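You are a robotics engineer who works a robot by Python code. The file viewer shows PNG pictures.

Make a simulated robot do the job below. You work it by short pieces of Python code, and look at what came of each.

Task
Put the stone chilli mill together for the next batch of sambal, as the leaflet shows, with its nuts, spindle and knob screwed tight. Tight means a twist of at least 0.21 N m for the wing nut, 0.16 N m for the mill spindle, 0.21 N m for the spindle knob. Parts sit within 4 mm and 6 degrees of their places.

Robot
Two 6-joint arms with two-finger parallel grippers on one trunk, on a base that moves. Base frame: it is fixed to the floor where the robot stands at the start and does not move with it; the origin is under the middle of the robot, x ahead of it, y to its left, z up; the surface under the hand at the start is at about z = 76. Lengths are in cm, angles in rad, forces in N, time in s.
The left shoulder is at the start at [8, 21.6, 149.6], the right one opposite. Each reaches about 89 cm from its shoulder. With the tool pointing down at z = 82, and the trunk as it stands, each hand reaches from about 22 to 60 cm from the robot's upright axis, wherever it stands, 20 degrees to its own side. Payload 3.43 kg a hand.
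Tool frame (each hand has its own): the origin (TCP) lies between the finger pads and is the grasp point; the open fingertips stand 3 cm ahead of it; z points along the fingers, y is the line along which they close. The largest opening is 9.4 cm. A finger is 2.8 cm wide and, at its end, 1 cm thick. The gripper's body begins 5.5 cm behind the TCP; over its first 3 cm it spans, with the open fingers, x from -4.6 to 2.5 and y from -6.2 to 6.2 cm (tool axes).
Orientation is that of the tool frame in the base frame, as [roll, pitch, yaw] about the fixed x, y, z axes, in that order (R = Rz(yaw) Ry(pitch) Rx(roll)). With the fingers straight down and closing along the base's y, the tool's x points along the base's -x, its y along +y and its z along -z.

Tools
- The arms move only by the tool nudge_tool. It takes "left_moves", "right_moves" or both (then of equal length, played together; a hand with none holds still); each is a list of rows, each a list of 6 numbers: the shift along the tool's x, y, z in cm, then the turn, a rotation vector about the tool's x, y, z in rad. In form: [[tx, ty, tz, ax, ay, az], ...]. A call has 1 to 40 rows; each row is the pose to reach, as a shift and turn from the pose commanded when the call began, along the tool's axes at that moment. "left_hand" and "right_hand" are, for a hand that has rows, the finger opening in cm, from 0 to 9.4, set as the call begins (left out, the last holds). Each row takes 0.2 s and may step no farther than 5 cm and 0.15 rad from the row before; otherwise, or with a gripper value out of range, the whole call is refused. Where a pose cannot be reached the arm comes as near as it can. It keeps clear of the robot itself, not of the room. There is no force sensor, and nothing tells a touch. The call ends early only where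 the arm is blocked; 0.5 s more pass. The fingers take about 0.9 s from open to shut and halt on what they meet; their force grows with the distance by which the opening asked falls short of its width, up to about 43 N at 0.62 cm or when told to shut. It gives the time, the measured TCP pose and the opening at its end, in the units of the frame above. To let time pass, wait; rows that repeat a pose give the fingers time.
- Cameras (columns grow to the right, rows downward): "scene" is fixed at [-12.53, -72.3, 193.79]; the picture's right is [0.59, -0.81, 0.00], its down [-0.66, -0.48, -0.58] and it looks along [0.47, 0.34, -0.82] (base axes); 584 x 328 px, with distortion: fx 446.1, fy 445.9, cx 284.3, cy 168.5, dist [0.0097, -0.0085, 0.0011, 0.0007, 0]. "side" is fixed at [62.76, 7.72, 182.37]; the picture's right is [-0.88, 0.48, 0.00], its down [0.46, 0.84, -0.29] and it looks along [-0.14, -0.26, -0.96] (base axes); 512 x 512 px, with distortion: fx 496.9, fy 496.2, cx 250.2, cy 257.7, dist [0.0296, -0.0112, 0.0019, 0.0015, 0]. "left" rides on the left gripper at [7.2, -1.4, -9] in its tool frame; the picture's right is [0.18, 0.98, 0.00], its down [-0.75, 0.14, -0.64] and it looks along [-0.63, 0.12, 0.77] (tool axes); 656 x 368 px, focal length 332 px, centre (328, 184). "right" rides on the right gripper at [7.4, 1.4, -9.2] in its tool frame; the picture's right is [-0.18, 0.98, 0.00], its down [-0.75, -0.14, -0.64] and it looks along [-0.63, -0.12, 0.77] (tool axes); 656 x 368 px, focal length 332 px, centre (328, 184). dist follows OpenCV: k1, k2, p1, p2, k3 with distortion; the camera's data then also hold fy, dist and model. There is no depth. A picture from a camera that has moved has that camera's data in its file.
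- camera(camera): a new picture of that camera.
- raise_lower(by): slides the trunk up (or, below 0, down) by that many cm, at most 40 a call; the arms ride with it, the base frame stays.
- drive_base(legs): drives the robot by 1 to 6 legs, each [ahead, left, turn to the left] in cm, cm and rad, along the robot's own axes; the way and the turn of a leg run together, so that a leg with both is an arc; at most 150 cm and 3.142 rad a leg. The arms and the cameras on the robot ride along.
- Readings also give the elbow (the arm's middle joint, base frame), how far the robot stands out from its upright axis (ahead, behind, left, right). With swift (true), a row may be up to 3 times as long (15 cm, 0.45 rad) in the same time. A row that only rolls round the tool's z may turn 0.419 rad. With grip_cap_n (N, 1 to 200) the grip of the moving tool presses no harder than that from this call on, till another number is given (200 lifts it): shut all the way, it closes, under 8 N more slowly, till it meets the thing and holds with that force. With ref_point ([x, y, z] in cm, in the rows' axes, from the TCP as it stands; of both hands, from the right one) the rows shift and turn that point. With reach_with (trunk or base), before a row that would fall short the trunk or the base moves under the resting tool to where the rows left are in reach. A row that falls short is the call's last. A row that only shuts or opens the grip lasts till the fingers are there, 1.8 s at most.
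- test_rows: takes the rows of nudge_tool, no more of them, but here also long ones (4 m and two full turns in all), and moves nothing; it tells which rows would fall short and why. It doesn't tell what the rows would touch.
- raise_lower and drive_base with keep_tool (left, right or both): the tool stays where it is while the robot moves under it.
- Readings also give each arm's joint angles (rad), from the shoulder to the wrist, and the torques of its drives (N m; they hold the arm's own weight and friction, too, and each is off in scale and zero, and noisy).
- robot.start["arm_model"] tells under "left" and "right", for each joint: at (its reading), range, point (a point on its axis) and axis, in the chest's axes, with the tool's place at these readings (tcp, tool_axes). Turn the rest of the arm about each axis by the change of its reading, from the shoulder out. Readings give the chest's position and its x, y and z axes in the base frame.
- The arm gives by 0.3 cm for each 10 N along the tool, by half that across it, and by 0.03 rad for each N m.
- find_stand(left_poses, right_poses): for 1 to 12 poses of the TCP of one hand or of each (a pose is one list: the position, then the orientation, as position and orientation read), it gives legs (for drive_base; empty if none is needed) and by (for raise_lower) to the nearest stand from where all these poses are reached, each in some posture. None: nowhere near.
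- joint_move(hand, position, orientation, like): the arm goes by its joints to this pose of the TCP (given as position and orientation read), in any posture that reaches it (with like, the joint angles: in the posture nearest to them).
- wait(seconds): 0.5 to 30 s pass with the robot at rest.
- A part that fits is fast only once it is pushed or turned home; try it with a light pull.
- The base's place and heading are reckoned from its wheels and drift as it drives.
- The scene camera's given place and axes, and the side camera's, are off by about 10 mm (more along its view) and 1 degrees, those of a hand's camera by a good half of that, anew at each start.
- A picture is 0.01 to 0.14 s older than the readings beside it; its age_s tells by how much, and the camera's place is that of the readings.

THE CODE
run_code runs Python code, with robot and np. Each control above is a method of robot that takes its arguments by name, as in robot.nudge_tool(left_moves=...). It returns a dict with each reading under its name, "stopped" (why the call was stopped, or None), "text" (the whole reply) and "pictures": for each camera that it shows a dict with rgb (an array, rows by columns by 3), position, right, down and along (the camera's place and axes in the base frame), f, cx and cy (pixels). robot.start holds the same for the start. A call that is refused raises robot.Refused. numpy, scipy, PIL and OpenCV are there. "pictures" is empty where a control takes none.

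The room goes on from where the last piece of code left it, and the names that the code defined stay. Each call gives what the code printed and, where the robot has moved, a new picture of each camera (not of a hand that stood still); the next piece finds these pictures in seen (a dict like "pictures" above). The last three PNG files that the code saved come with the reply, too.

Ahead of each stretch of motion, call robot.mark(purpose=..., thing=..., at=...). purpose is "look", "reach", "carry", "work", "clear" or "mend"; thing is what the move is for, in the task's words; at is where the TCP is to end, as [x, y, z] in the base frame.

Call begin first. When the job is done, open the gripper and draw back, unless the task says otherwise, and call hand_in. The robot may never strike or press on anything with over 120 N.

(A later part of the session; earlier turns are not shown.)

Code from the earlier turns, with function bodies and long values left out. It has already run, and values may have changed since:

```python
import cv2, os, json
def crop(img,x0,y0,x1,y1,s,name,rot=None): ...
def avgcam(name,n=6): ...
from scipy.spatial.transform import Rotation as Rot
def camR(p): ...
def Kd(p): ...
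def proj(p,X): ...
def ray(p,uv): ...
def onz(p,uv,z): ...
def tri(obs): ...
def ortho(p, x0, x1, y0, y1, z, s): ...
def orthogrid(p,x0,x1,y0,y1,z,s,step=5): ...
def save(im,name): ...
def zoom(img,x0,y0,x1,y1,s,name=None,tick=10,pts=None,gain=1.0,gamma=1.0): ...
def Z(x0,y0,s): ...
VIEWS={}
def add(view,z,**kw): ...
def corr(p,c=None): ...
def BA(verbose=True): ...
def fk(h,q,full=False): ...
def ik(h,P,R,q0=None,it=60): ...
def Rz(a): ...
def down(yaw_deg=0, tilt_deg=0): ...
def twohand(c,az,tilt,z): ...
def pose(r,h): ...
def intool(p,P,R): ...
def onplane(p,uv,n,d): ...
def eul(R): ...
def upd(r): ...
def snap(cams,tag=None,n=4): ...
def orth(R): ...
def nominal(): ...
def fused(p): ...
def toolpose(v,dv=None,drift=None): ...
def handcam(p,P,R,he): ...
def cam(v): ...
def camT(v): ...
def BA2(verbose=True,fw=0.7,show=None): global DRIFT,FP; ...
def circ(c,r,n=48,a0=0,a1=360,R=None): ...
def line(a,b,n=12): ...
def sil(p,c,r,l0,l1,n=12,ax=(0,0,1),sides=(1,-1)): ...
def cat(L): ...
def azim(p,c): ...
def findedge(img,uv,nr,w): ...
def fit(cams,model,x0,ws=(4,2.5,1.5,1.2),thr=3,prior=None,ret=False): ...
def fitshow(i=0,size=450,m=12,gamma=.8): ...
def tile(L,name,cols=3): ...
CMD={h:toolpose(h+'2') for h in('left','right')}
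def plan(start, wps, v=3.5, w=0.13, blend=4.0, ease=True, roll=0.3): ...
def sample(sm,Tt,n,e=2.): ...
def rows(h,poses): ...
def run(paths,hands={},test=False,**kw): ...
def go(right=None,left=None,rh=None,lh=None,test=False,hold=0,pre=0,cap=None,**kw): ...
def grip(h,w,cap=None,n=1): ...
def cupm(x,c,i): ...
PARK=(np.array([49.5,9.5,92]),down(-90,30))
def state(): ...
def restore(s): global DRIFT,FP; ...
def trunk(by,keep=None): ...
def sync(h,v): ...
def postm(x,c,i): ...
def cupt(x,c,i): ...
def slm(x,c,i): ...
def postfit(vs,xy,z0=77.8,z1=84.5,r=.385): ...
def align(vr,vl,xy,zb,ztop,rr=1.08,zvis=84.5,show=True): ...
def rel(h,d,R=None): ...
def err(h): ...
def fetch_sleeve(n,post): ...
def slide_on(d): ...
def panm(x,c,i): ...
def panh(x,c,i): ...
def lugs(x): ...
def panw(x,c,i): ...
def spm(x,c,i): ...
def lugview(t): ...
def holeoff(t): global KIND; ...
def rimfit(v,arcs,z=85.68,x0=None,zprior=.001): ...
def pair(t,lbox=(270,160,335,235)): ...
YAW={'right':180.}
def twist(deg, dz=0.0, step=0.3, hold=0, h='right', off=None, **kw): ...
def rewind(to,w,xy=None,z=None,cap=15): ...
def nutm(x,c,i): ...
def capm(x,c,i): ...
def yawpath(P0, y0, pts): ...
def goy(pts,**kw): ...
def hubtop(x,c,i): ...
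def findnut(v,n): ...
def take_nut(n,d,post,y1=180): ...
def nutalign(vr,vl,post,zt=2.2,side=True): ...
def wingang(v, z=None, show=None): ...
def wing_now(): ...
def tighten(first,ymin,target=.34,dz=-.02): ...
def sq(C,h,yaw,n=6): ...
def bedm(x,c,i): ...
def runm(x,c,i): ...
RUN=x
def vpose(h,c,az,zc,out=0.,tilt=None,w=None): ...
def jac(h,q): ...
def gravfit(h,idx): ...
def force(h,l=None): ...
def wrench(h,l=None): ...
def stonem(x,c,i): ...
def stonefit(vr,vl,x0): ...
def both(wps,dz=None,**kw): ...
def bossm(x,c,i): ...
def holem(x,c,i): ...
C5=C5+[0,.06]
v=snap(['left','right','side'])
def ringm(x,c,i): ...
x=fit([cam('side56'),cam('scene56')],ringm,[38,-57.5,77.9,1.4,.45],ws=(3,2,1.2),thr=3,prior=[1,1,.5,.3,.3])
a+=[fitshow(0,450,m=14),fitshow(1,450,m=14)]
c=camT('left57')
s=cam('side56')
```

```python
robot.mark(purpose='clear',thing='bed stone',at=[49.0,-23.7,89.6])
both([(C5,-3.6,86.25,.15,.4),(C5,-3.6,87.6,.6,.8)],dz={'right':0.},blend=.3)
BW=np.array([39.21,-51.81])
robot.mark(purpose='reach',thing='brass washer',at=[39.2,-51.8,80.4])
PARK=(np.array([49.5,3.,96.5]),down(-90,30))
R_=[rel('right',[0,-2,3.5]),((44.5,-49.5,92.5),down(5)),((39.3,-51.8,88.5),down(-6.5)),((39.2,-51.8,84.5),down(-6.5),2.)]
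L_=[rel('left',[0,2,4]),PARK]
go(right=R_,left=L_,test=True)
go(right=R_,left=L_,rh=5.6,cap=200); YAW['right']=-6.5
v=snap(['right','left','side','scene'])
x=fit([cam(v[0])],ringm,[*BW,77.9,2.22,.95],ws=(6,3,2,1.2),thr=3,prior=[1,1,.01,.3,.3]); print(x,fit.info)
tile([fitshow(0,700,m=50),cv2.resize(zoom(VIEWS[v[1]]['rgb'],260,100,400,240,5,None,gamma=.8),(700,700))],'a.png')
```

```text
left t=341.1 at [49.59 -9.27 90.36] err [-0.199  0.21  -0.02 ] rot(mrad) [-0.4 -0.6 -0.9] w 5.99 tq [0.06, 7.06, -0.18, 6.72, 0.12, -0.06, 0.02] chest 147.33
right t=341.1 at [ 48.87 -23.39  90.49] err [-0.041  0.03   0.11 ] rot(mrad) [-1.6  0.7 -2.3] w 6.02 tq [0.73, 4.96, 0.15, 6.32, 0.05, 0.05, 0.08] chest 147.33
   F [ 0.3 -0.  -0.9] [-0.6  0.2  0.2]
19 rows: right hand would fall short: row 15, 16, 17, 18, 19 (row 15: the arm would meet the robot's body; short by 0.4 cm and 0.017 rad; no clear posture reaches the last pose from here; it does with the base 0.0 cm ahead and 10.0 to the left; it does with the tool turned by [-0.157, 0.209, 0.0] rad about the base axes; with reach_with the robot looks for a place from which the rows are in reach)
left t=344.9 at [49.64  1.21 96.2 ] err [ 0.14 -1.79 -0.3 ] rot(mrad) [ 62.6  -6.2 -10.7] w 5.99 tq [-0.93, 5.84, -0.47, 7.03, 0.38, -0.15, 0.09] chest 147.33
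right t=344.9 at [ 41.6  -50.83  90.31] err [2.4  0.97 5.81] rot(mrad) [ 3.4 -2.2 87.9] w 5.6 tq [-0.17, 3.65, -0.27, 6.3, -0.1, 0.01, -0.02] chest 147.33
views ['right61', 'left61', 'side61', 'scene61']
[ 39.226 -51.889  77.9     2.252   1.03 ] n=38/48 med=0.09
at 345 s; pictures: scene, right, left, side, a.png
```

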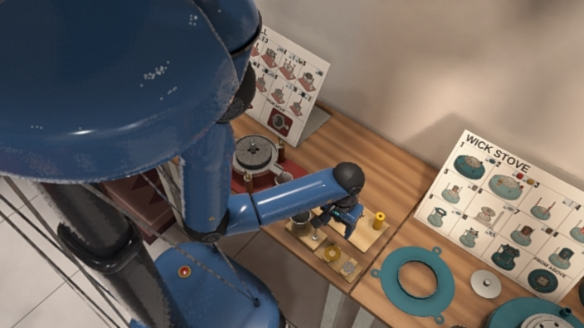

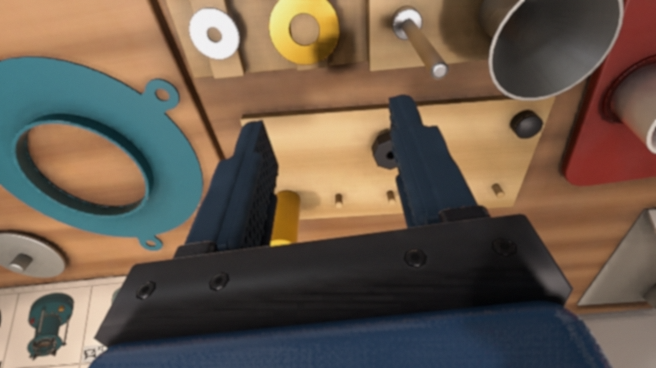

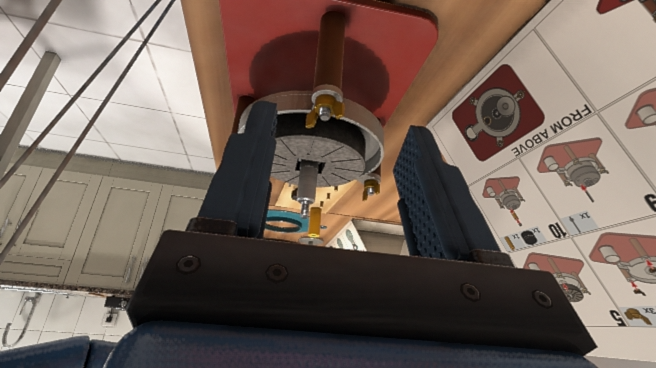

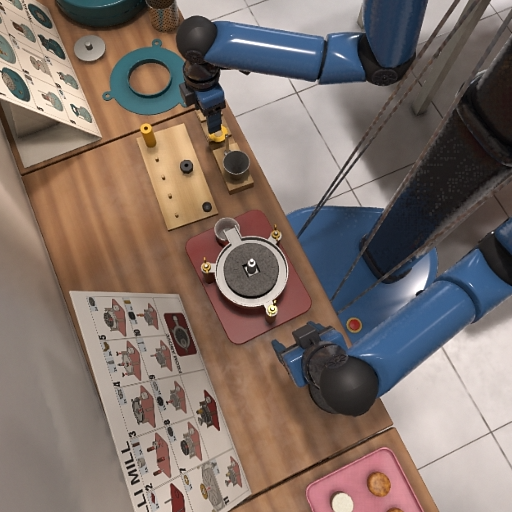

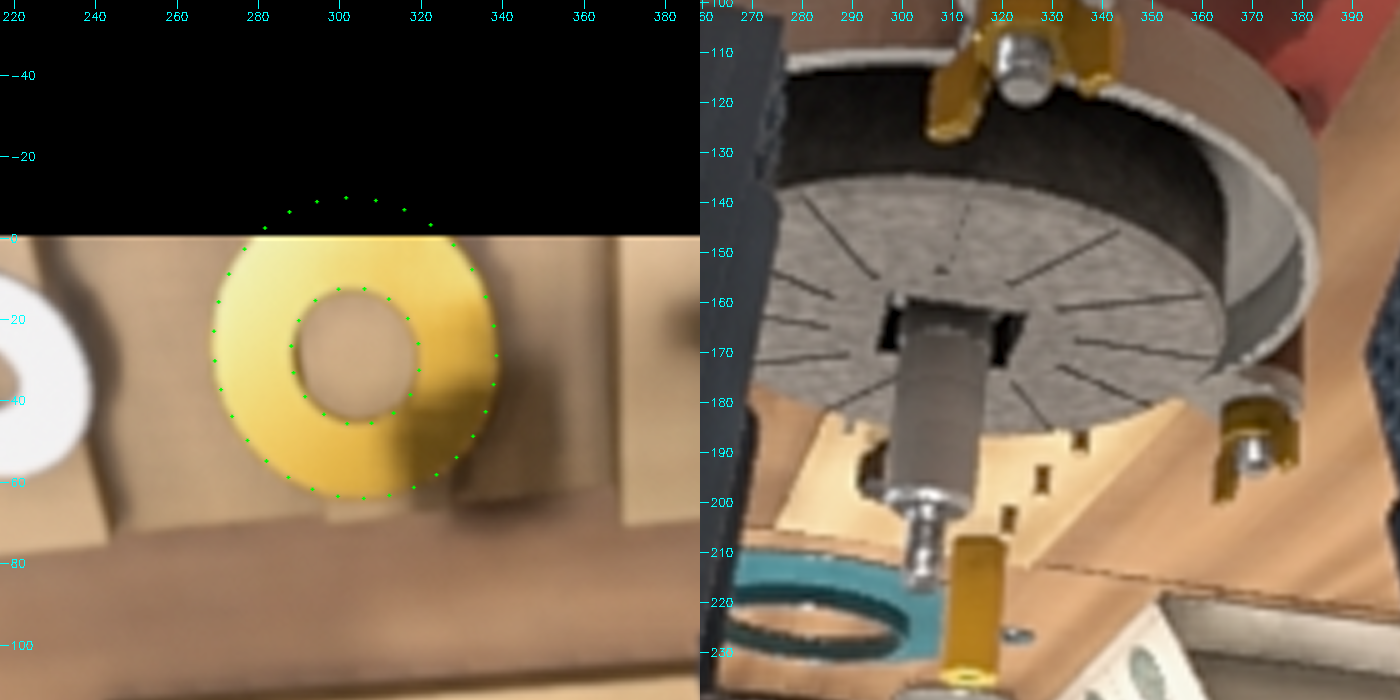

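```python
st=vpose('left',C5,-3.6,87.6,.6); pl=plan(st,L_); pL=sample(*pl,19)
print([p[0].round(2) for p in pL[14:17]], toolpose('left61')[0])
CMD['left']=(pL[15][0],orth(pL[15][1])); print(Rot.from_matrix(toolpose('left61')[1]@CMD['left'][1].T).as_rotvec())
P,R=toolpose('right61'); CMD['right']=(P.copy(),orth(R)); print(P,Rot.from_matrix(R@down(0).T).as_rotvec())
print(robot.test_rows(right_moves=[[0,0,0,0,0,0]])['text'])
def T(P,R,h='right'):
    return robot.test_rows(**{h+'_moves':rows(h,[(np.array(P,float),R)])})['text'][:230]
for name,p in [('brass',(39.2,-51.85,77.4)),('steel',(38.2,-57.6,77.5))]:
    for t in(0,-8,-15,-22):
        R=down(-6.5,t); print(name,t,T(np.array(p)-R@[0,0,3],R))
```

```text
[array([49.57,  0.38, 95.97]), array([49.55,  1.25, 96.15]), array([49.52,  2.13, 96.32])] [49.726  1.264 96.179]
[-0.002 -0.003 -0.002]
[ 41.612 -50.831  90.305] [ 0.003 -0.002 -0.024]
every row is in reach
brass 0 right hand would fall short: row 1 (row 1: the arm would meet the robot's body; short by 10.2 cm and 0.087 rad; no clear posture reaches the last pose from here; it does with the base 0.0 cm ahead and 10.0 to the left; it does wit
brass -8 every row is in reach
brass -15 every row is in reach
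brass -22 every row is in reach
steel 0 right hand would fall short: row 1 (row 1: the arm would meet the robot's body; short by 12.3 cm and 0.087 rad; another posture of the arm reaches the last pose; with reach_with the robot looks for a place from which the rows are 
steel -8 every row is in reach
steel -15 every row is in reach
steel -22 every row is in reach
at 345 s; pictures: scene, side
```

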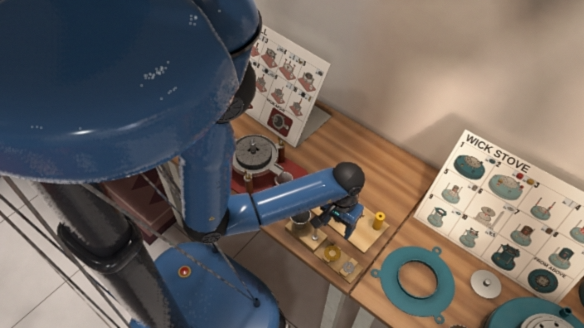

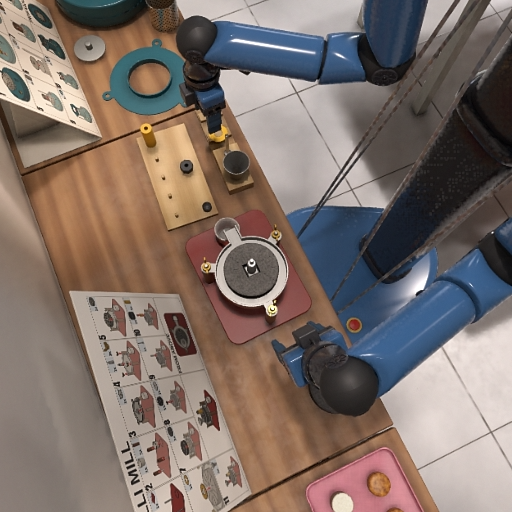

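```python
c=cam('right61')
x=fit([c,cam('side56'),cam('scene56')],ringm,[39.22,-51.85,77.9,2.25,1.0],ws=(2,1.2),thr=3,prior=[1,1,.5,.3,.3]); print(x,fit.info)
x2=fit([c,cam('side56'),cam('scene56')],ringm,[38.24,-57.6,78,1.48,.5],ws=(3,2,1.2),thr=3,prior=[1,1,.5,.3,.3]); print(x2,fit.info)
save(zoom(VIEWS['right61']['rgb'],160,0,460,110,4.5,None,tick=20),'a.png')
print('block corner',tri([(c,np.array([370.3,70.5])),(cam('side56'),np.array([213.,149.])),(cam('scene56'),np.array([327.,235.]))]))
print('board corner',tri([(c,np.array([368.,61.])),(cam('scene56'),np.array([326.5,240.]))]))
RW=down(-6.5,-10)
def wpose(p,R=RW,d=2.45): return (np.array(p,float)-R@[0,0,d],R)
go(right=[wpose((39.22,-51.87,83.5)),wpose((39.22,-51.87,77.75)),wpose((39.22,-51.87,84)),wpose((43.5,-50,91))],test=True)
```

```text
[ 39.22  -51.885  77.924   2.248   1.027] n=133/144 med=0.18
[ 38.234 -57.66   78.081   1.558   0.478] n=143/144 med=0.19
block corner (array([ 42.4  , -47.993,  78.991]), [[1.1, -0.2], [-0.2, -0.1], [0.0, 0.2]])
board corner (array([ 43.265, -47.843,  74.567]), [[0.6, -2.3], [0.5, -0.3]])
10 rows: every row is in reach
at 345 s; pictures: scene, side, a.png
```

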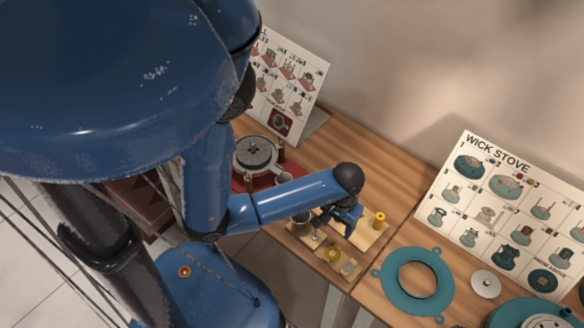

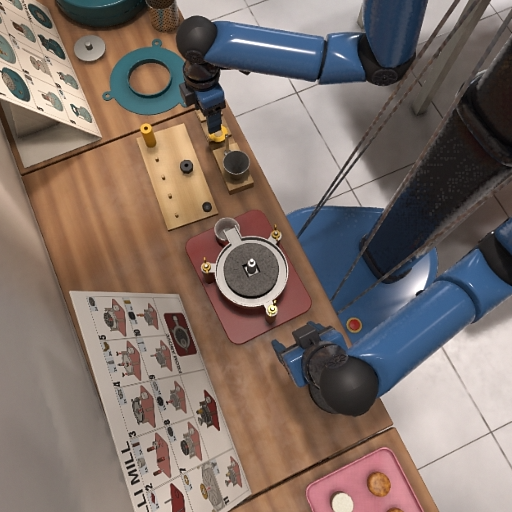

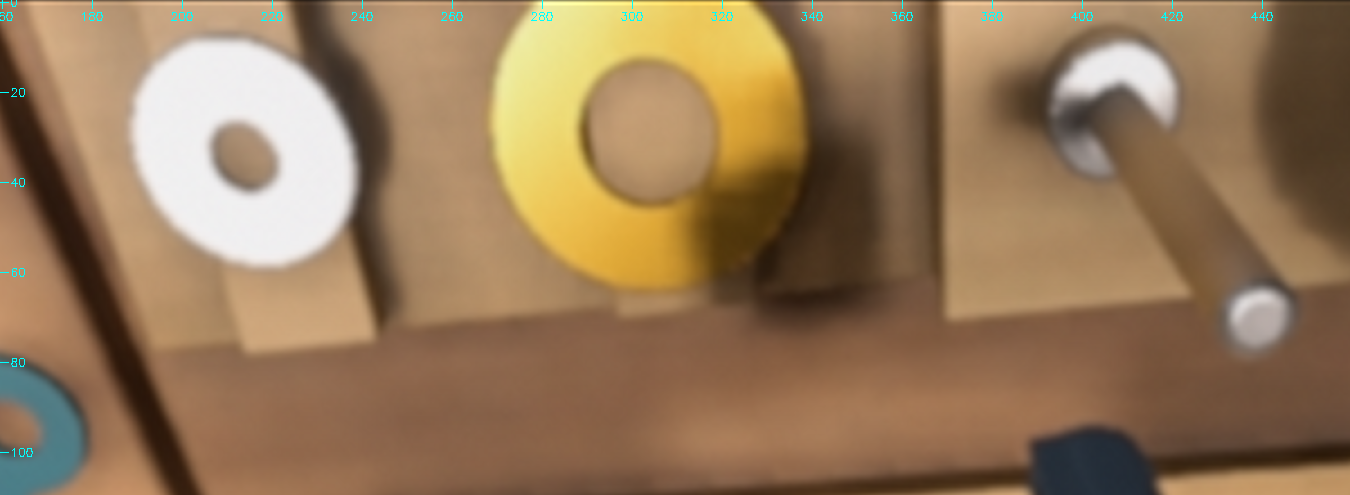

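```python
BW=np.array([39.22,-51.88])
go(right=[wpose((*BW,84)),wpose((*BW,80.6))+(2.,)],rh=5.3,blend=2)
v=snap(['right'])
c=cam(v[0])
x=fit([c],ringm,[*BW,77.92,2.25,1.02],ws=(4,2,1.2),thr=3,prior=[1,1,.5,.02,.3]); print(x,fit.info)
x=fit([c,cam('right61'),cam('side56')],ringm,[*BW,77.92,2.25,1.02],ws=(4,2,1.2),thr=3,prior=[1,1,.5,.3,.3]); print(x,fit.info)
save(fitshow(0,900,m=70),'a.png')
```

```text
right t=346.6 at [ 39.54 -52.01  83.01] err [-0.103 -0.082 -0.003] rot(mrad) [-0.5  0.5  5. ] w 5.33 tq [0.9, 5.22, 0.16, 5.39, -0.15, -0.06, 0.03] chest 147.33
views ['right62']
[ 39.091 -51.812  78.01    2.251   1.01 ] n=44/48 med=0.20
[ 39.175 -51.86   77.809   2.288   1.001] n=128/144 med=0.36
at 347 s; pictures: scene, right, side, a.png
```

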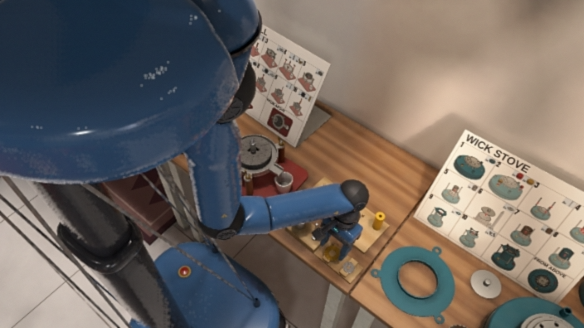

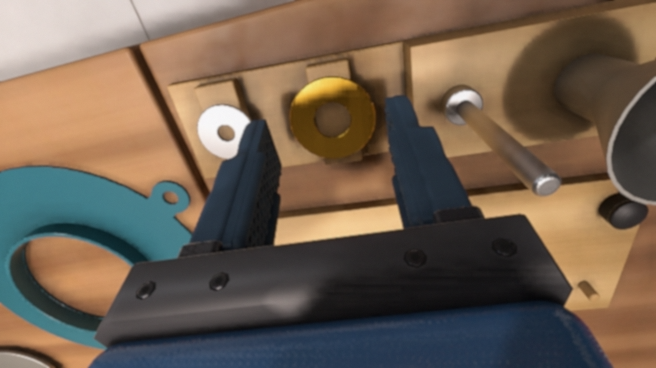

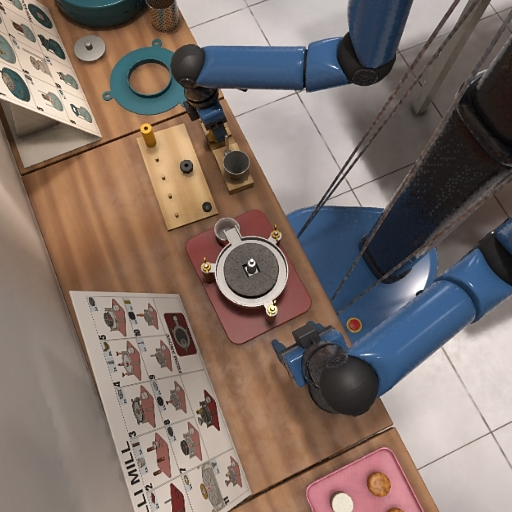

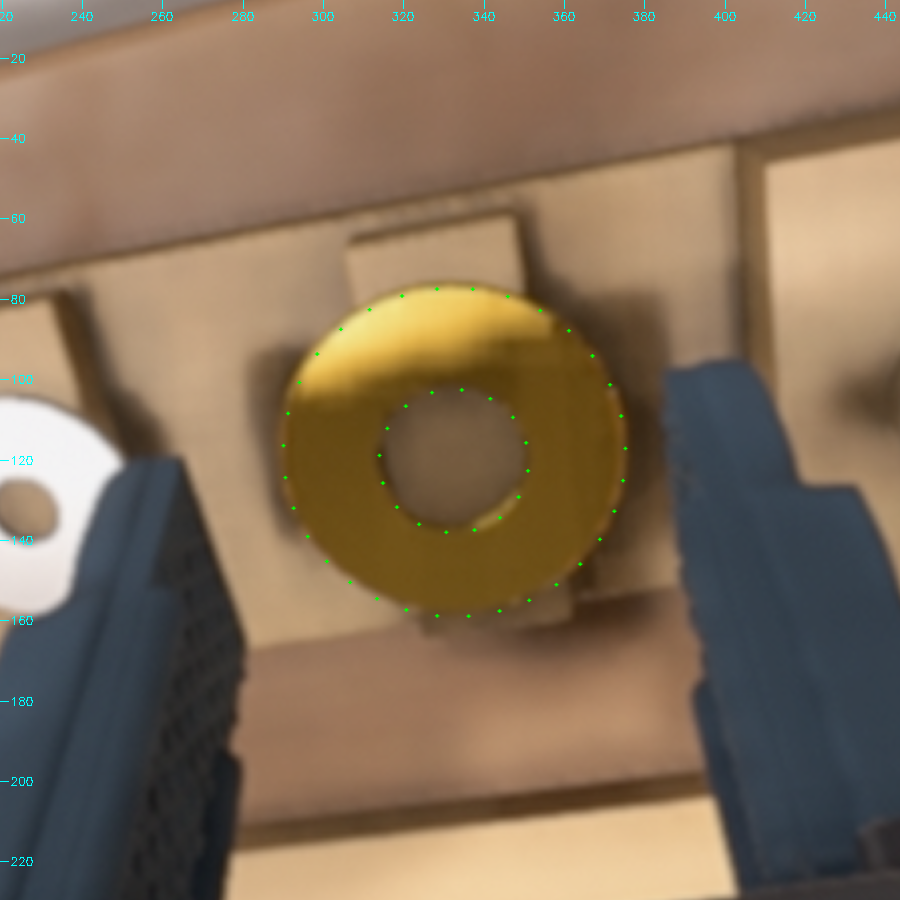

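```python
cT=camT('right62')
for uv in [(386,97),(406,96),(418,126),(433,127),(467,207),(264,120),(249,121),(236,158),(221,163)]:
    r=ray(cT,[uv])[0]; t=(1.4-cT['position'][0])/r[0]; print(uv,(cT['position']+t*r).round(2))
c2=cam('right62'); c1=cam('right61')
print('block near corner',tri([(c2,np.array([409.5,46.5])),(cam('scene56'),np.array([313.5,249.5]))]), onz(c2,[(409.5,46.5)],78.8),onz(c2,[(402.5,41)],76.1))
print('riser far corner',tri([(c1,np.array([297.5,70.])),(c2,np.array([325.,163.7]))]))
print('block far corner',onz(c1,[(370.3,70.5)],78.), onz(c1,[(370.3,70.5)],79.))
```

```text
(386, 97) [1.4  2.81 3.04]
(406, 96) [1.4  3.64 2.81]
(418, 126) [1.4  3.63 0.28]
(433, 127) [1.4  4.12 0.05]
(467, 207) [ 1.4   4.02 -4.13]
(264, 120) [ 1.4  -2.77  2.88]
(249, 121) [ 1.4  -3.52  3.04]
(236, 158) [ 1.4  -3.52  0.12]
(221, 163) [ 1.4  -4.11 -0.06]
block near corner (array([ 36.347, -47.47 ,  79.377]), [[0.7, -0.4], [0.1, 0.0]]) [ 36.466 -47.414  78.8  ] [ 36.616 -47.311  76.1  ]
riser far corner (array([ 42.455, -53.354,  75.894]), [[-0.2, 0.0], [0.2, -0.0]])
block far corner [ 42.809 -48.015  78.   ] [ 42.393 -48.068  79.   ]
at 347 s; pictures: none, as the robot has not moved
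```

```python
go(right=[wpose((39.2,-51.78,77.8))+(1.0,)])
grip('right',0,cap=12)
v=snap(['right']); c=cam(v[0])
x=fit([c],ringm,[39.15,-51.82,77.92,2.25,1.02],ws=(4,2,1.2),thr=3,prior=[1,1,.5,.02,.3]); print(x,fit.info)
save(fitshow(0,800,m=50),'a.png')
```

```text
right t=348.0 at [ 39.66 -51.85  80.17] err [ 0.037 -0.022 -0.043] rot(mrad) [-0.5  0.5  5. ] w 5.33 tq [0.32, 3.92, 0.03, 6.01, -0.12, -0.06, 0.04] chest 147.33
right t=349.4 at [ 39.67 -51.85  80.15] err [ 0.047 -0.022 -0.063] rot(mrad) [-0.5  0.5  5. ] w 4.55 tq [0.35, 4.43, 0.3, 5.91, -0.13, -0.13, -0.02] chest 147.33
views ['right63']
[ 39.109 -51.732  78.065   2.252   0.986] n=45/48 med=0.36
at 349 s; pictures: scene, right, side, a.png
```

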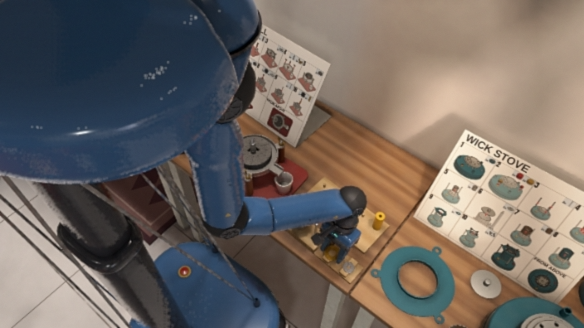

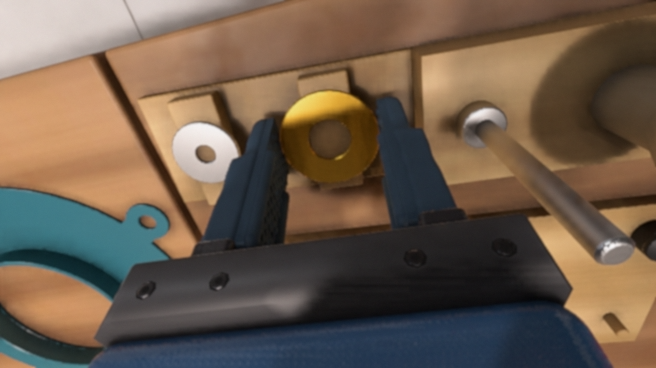

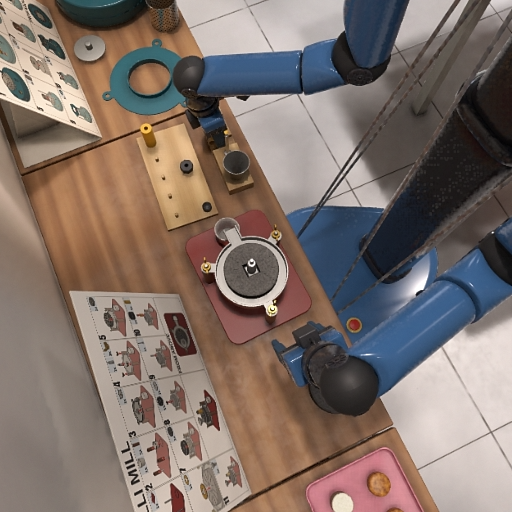

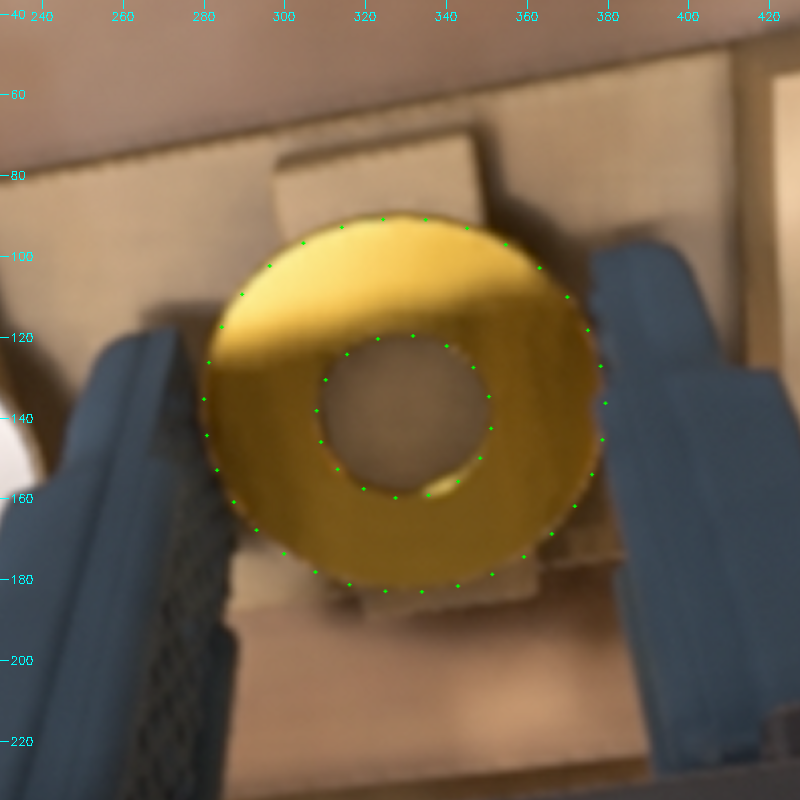

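```python
robot.mark(purpose='carry',thing='brass washer',at=[49.7,-16.5,90.2])
RW0=down(0,-10)
wp=[wpose((39.25,-51.8,83.))+(2.5,),wpose((44.5,-49.5,91.5),down(-4,-10)),wpose((49.3,-22,94.6),RW0),wpose((49.35,-16.47,94.4),RW0)+(2.,),wpose((49.35,-16.47,93.2),RW0)+(.8,)]
r=go(right=wp,test=True,blend=3)
if 'every row' in r['text']:
    go(right=wp,blend=3); YAW['right']=0
    v=snap(['right','left']); t=v[0][5:]
    pair(t,(255,150,360,255))
```

```text
20 rows: right hand would fall short: row 13, 14, 15, 16 (row 13: joint 5 at its end (1 is at the shoulder); short by 2.3 cm and 0.017 rad; another posture of the arm reaches the last pose; with reach_with the robot looks for a place from which the rows are in reach)
at 349 s; pictures: scene, side
```

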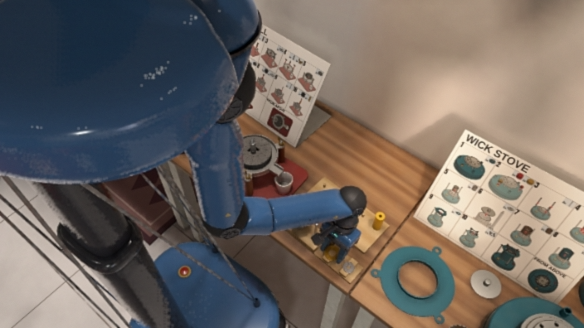

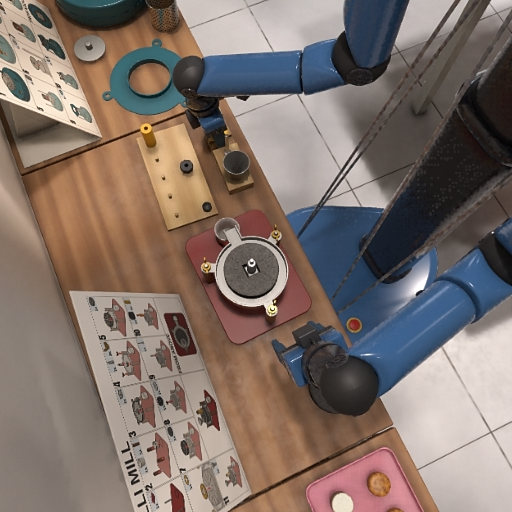

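```python
RW0=down(90,-10)
wp=[wpose((39.25,-51.8,83.))+(2.5,),wpose((45,-49.5,90.),down(0,-10)),wpose((49.3,-30,92.3),down(65,-10)),wpose((49.3,-21,93.8),RW0),wpose((49.3,-16.4,93.8),RW0)+(2.,),wpose((49.3,-16.4,92.9),RW0)+(.6,)]
r=go(right=wp,test=True,blend=3)
pl=plan(CMD['right'],wp,blend=3); 
for P,R in sample(*pl,int(pl[1]+2)): print((P+R@[0,0,2.45]).round(1),end=' ')
```

```text
23 rows: every row is in reach
[ 39.2 -51.8  78.4] [ 39.2 -51.8  80.4] [ 39.7 -51.6  83. ] [ 41.4 -50.9  85.7] [ 43.6 -50.   88.3] [ 45.  -48.4  89.8] [ 45.7 -46.3  90.4] [ 46.2 -44.   90.7] [ 46.7 -41.7  90.9] [ 47.2 -39.4  91.2] [ 47.7 -37.1  91.5] [ 48.2 -34.8  91.7] [ 48.7 -32.5  92. ] [ 49.1 -30.   92.3] [ 49.3 -27.4  92.7] [ 49.3 -24.7  93.2] [ 49.3 -22.   93.6] [ 49.3 -19.6  93.8] [ 49.3 -17.6  93.8] [ 49.3 -16.5  93.5] [ 49.3 -16.4  93.1] [ 49.3 -16.4  92.9]
at 349 s; pictures: scene, side
```

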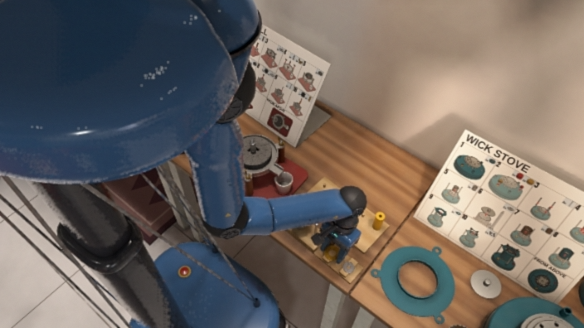

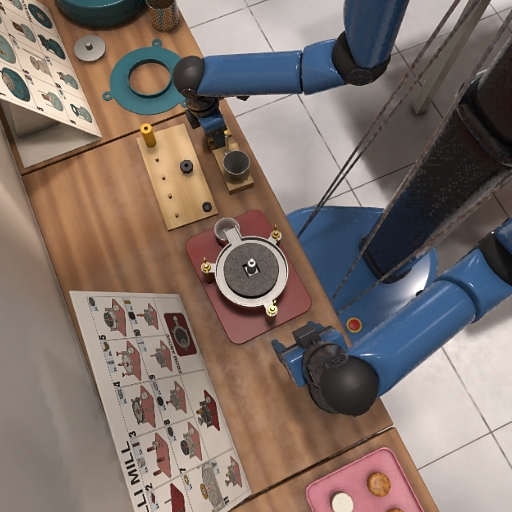

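```python
go(right=wp,blend=3); YAW['right']=90
v=snap(['right','left']); t=v[0][5:]
pair(t,(255,150,360,255))
c=cam(v[0]); print(c['position'])
x=fit([c],ringm,[49.3,-16.5,93.,2.3,1.02],ws=(4,2,1.2),thr=3,prior=[1,1,.5,.01,.3]); print(x,fit.info)
```

```text
right t=354.3 at [ 49.24 -15.8   95.21] err [-0.06   0.175 -0.103] rot(mrad) [-6.5  0.6  5.7] w 4.55 tq [-0.35, 9.81, 0.52, 5.91, -0.27, -0.02, 0.04] chest 147.33
views ['right64', 'left64']
[ 47.881 -22.065 107.127]
[ 49.243 -16.26   92.703   2.299   0.996] n=40/48 med=0.27
at 354 s; pictures: scene, right, side, a.png
```

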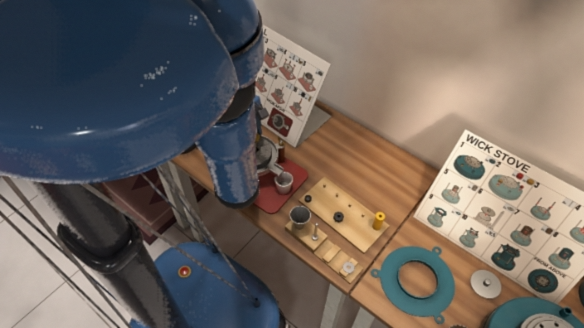

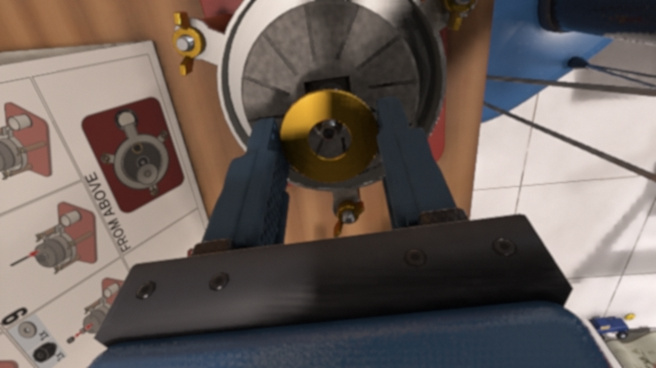

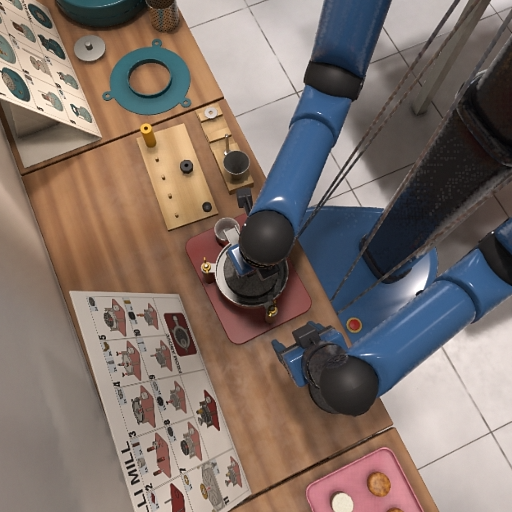

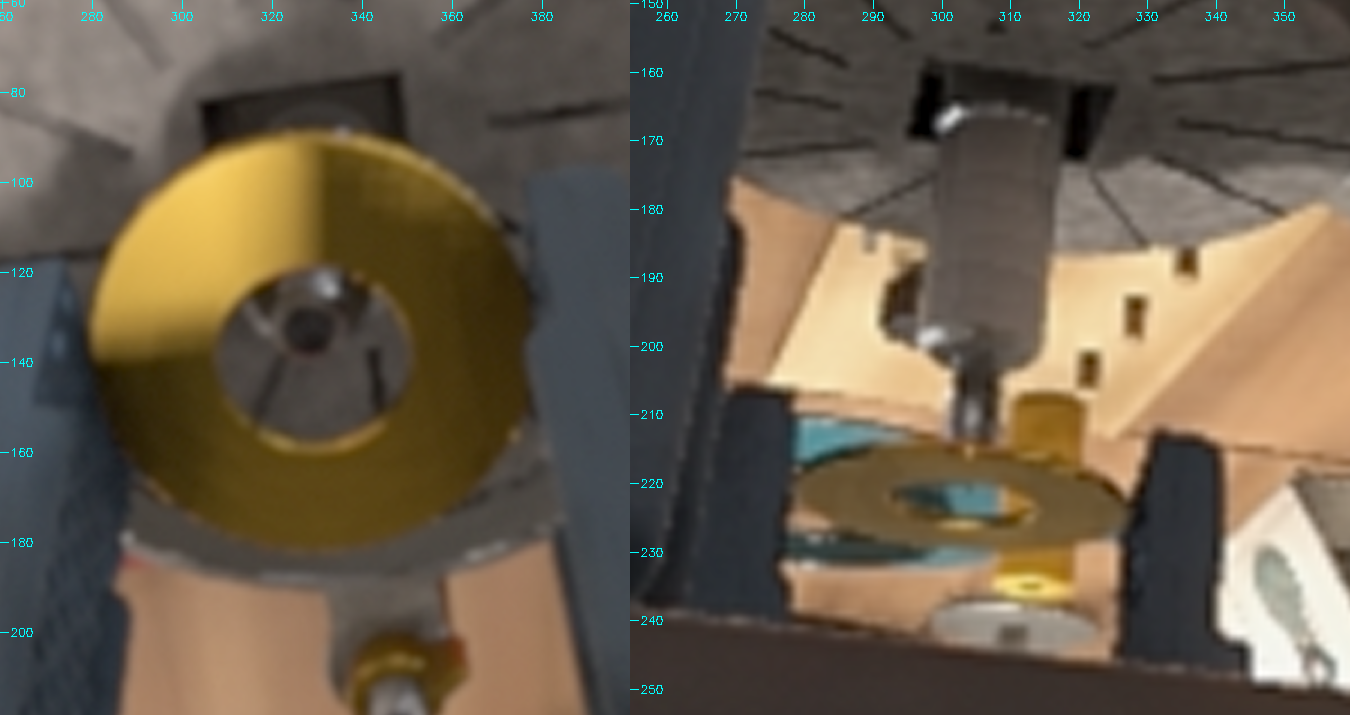

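```python
cr,cl=cam('right64'),cam('left64')
def ringm2(x,c,i):
    a=azim(c,x[:3]); return cat([circ(x[:3],x[3],14,a+110,a+250),circ(x[:3]-[0,0,x[5]],x[3],12,a-55,a+55),circ(x[:3],x[4],8,a-60,a+60),circ(x[:3]-[0,0,x[5]],x[4],8,a+130,a+230)])
x=fit([cr,cl],ringm2,[49.24,-16.26,92.9,2.3,1.02,.2],ws=(3,2,1.2),thr=3,prior=[1,1,.5,.1,.1,.1]); print(x,fit.info)
a=[fitshow(0,500),fitshow(1,500)]
st=tri([(cr,np.array([328.0,132.7])),(cam('left61'),np.array([303.9,216.3]))]); print('stud top',st)
def spm(x,c,i): return cat([sil(c,[x[0],x[1],0],x[2],88.3,90.3,10)])
print(fit([cl],spm,[49.3,-16.47,.89],ws=(3,2,1.2),thr=3,prior=[1,.01,.1]),fit.info)
print(fit([cam('left61')],spm,[49.3,-16.47,.89],ws=(3,2,1.2),thr=3,prior=[1,.01,.1]),fit.info)
a.append(fitshow(0,500,m=22)); tile(a,'a.png')
```

```text
[ 49.253 -16.34   93.027   2.223   0.983   0.179] n=82/84 med=0.19
stud top (array([ 49.338, -16.4  ,  92.298]), [[-0.6, 0.1], [-0.3, -0.1]])
[ 49.345 -16.47    0.904] n=18/20 med=0.09
[ 49.348 -16.47    0.899] n=19/20 med=0.16
at 354 s; pictures: a.png
```

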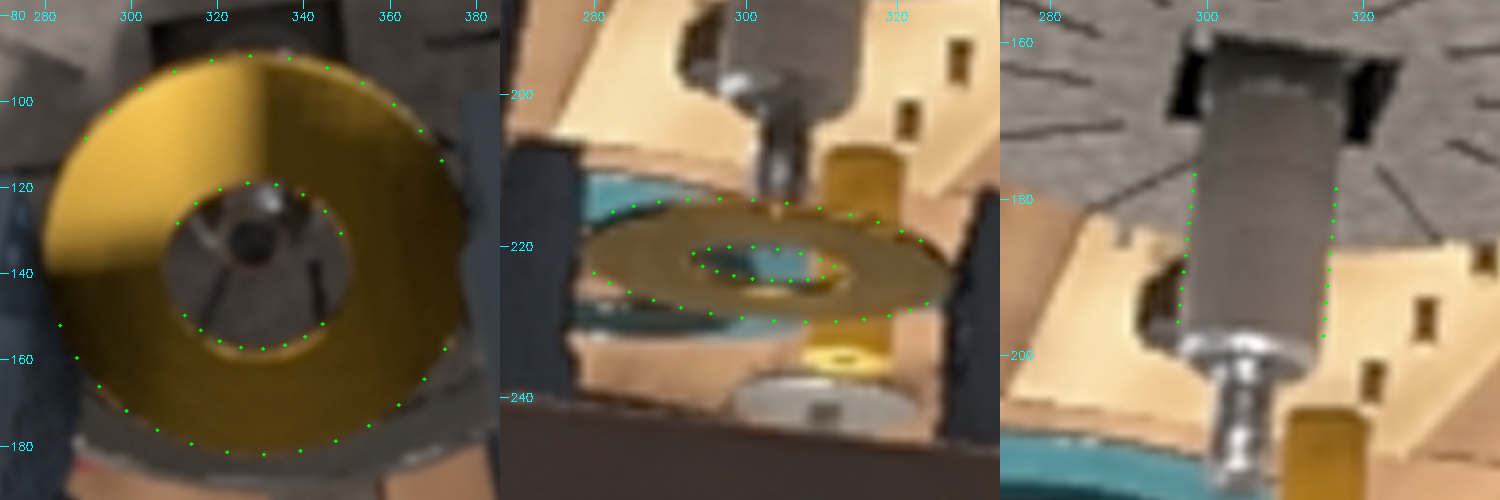

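```python
go(right=[rel('right',[.08,-.06,-1.55])+(.6,)])
v=snap(['right','left']); t=v[0][5:]
pair(t,(255,150,360,255))
cr,cl=cam(v[0]),cam(v[1])
x=fit([cr,cl],ringm2,[49.33,-16.4,91.5,2.223,.983,.18],ws=(3,2,1.2),thr=3,prior=[1,1,.5,.02,.02,.02]); print(x,fit.info)
```

```text
right t=355.5 at [ 49.29 -16.09  93.75] err [-0.09  -0.055 -0.013] rot(mrad) [-6.5  0.6  5.7] w 4.55 tq [0.31, 9.76, 0.39, 6.16, -0.11, -0.11, 0.03] chest 147.33
views ['right65', 'left65']
[ 49.324 -16.575  91.451   2.233   0.978   0.162] n=71/84 med=0.20
at 356 s; pictures: scene, right, side, a.png
```

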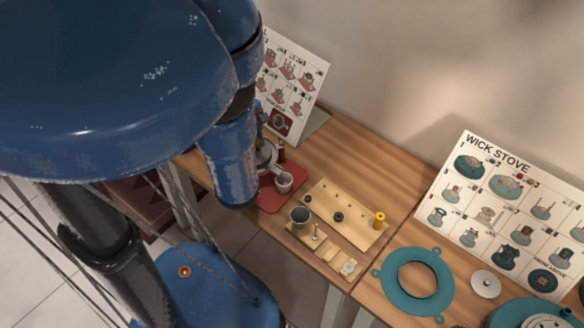

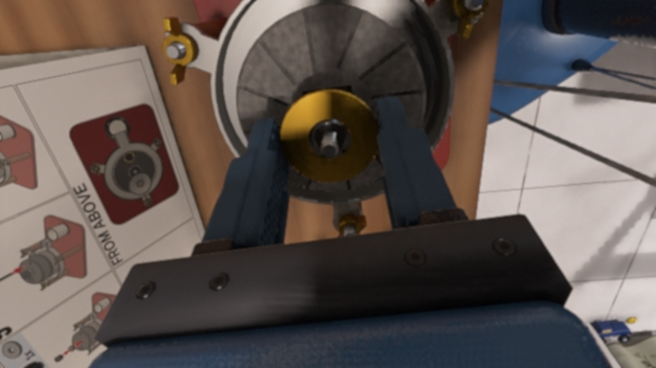

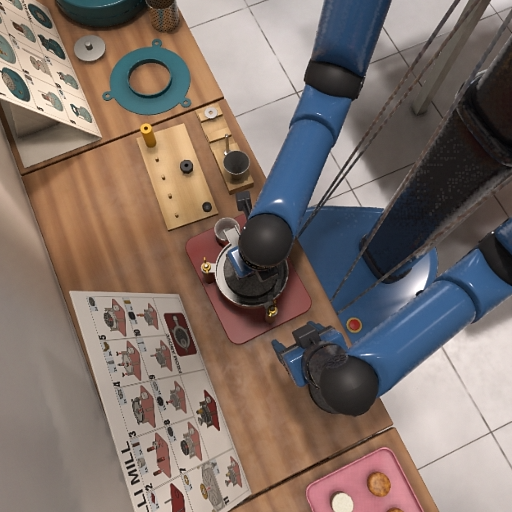

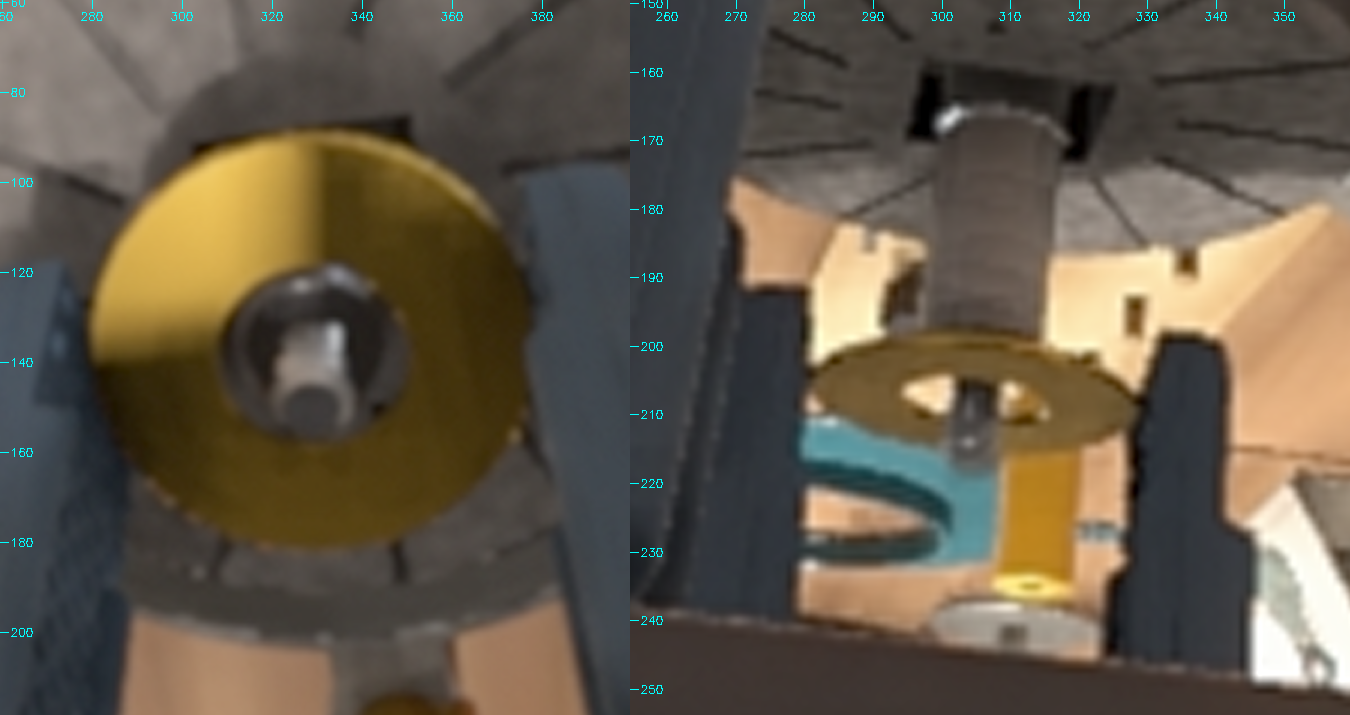

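```python
st=tri([(cr,np.array([329.3,149.8])),(cam('left61'),np.array([303.9,216.3]))]); print('stud top',st)
d=st[0][:2]-x[:2]; print(d)
d=np.clip(d,-.2,.2)
p1=rel('right',[d[0],d[1],-.25]); p2=rel('right',[d[0],d[1],-1.5])
go(right=[p1+(.2,),p2+(.35,)],blend=.1)
v=snap(['right','left']); t=v[0][5:]
pair(t,(255,130,360,235))
```

```text
stud top (array([ 49.319, -16.473,  92.273]), [[-1.1, 0.3], [-0.5, -0.1]])
[-0.005  0.102]
right t=357.2 at [ 49.26 -15.89  92.13] err [-0.115  0.043 -0.133] rot(mrad) [-6.5  0.6  5.7] w 4.55 tq [0.45, 9.78, 0.1, 6.34, -0.17, 0.0, 0.01] chest 147.33
views ['right66', 'left66']
at 357 s; pictures: scene, right, side, a.png
```

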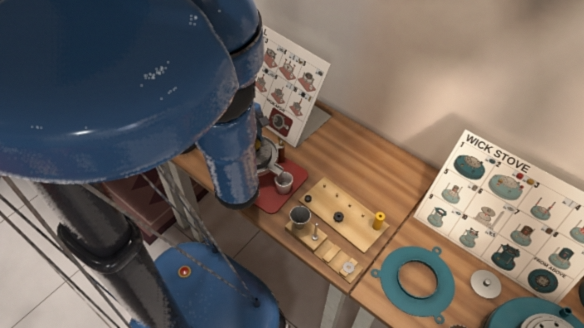

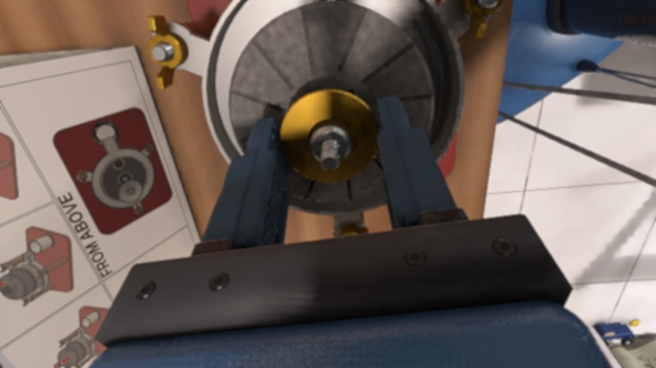

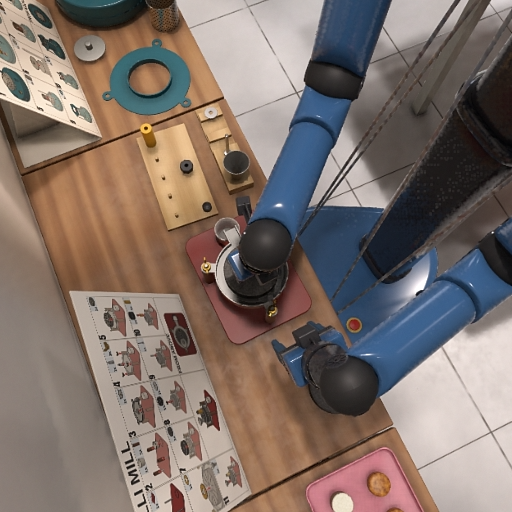

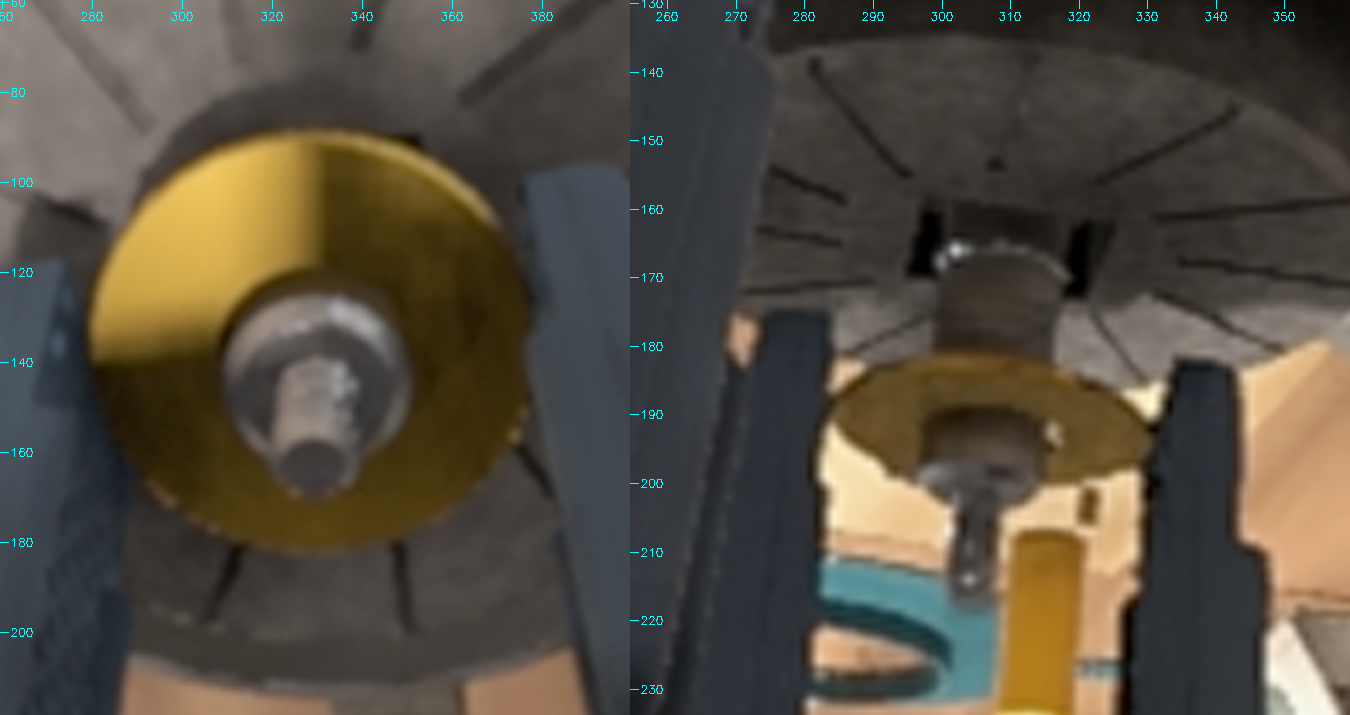

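```python
go(right=[rel('right',[0,0,-1.85])+(.7,)])
robot.mark(purpose='clear',thing='brass washer',at=[49.3,-12,93.5])
grip('right',6.0,cap=200)
v=snap(['right','left']); t=v[0][5:]
pair(t,(255,120,360,225))
print(RUN)
for k in('side58','side59','side60'):
    x=fit([cam(k)],runm,[44.5,10.8,79.35,5.4,.95,88,3.6,1.0,4.0,.4,76.1],ws=(3,2,1.2),thr=3,prior=[1,1,.01,.2,.2,10,.3,.2,.3,.2,.01]); print(x,fit.info)
save(fitshow(0,600),'b.png')
```

```text
right t=358.4 at [ 49.33 -15.8   90.32] err [-0.045  0.133 -0.093] rot(mrad) [-6.5  0.6  5.7] w 4.55 tq [0.07, 9.39, 0.27, 6.55, -0.17, -0.08, -0.01] chest 147.33
right t=359.2 at [ 49.28 -15.81  90.32] err [-0.095  0.123 -0.093] rot(mrad) [-6.5  0.6  5.7] w 6.03 tq [0.38, 9.98, 0.26, 6.5, -0.21, -0.1, 0.01] chest 147.33
views ['right67', 'left67']
[44.522 10.774 79.157  5.474  0.953 84.883  3.347  0.996  4.498  0.359 76.258]
[44.619 10.815 79.35   5.482  0.974 89.131  3.599  1.061  4.021  0.428 76.1  ] n=99/100 med=0.10
[44.619 10.817 79.35   5.48   0.976 89.143  3.6    1.062  4.02   0.426 76.1  ] n=99/100 med=0.10
[44.62  10.817 79.35   5.48   0.977 89.151  3.599  1.064  4.019  0.427 76.1  ] n=99/100 med=0.10
at 359 s; pictures: scene, right, side, a.png, b.png
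```

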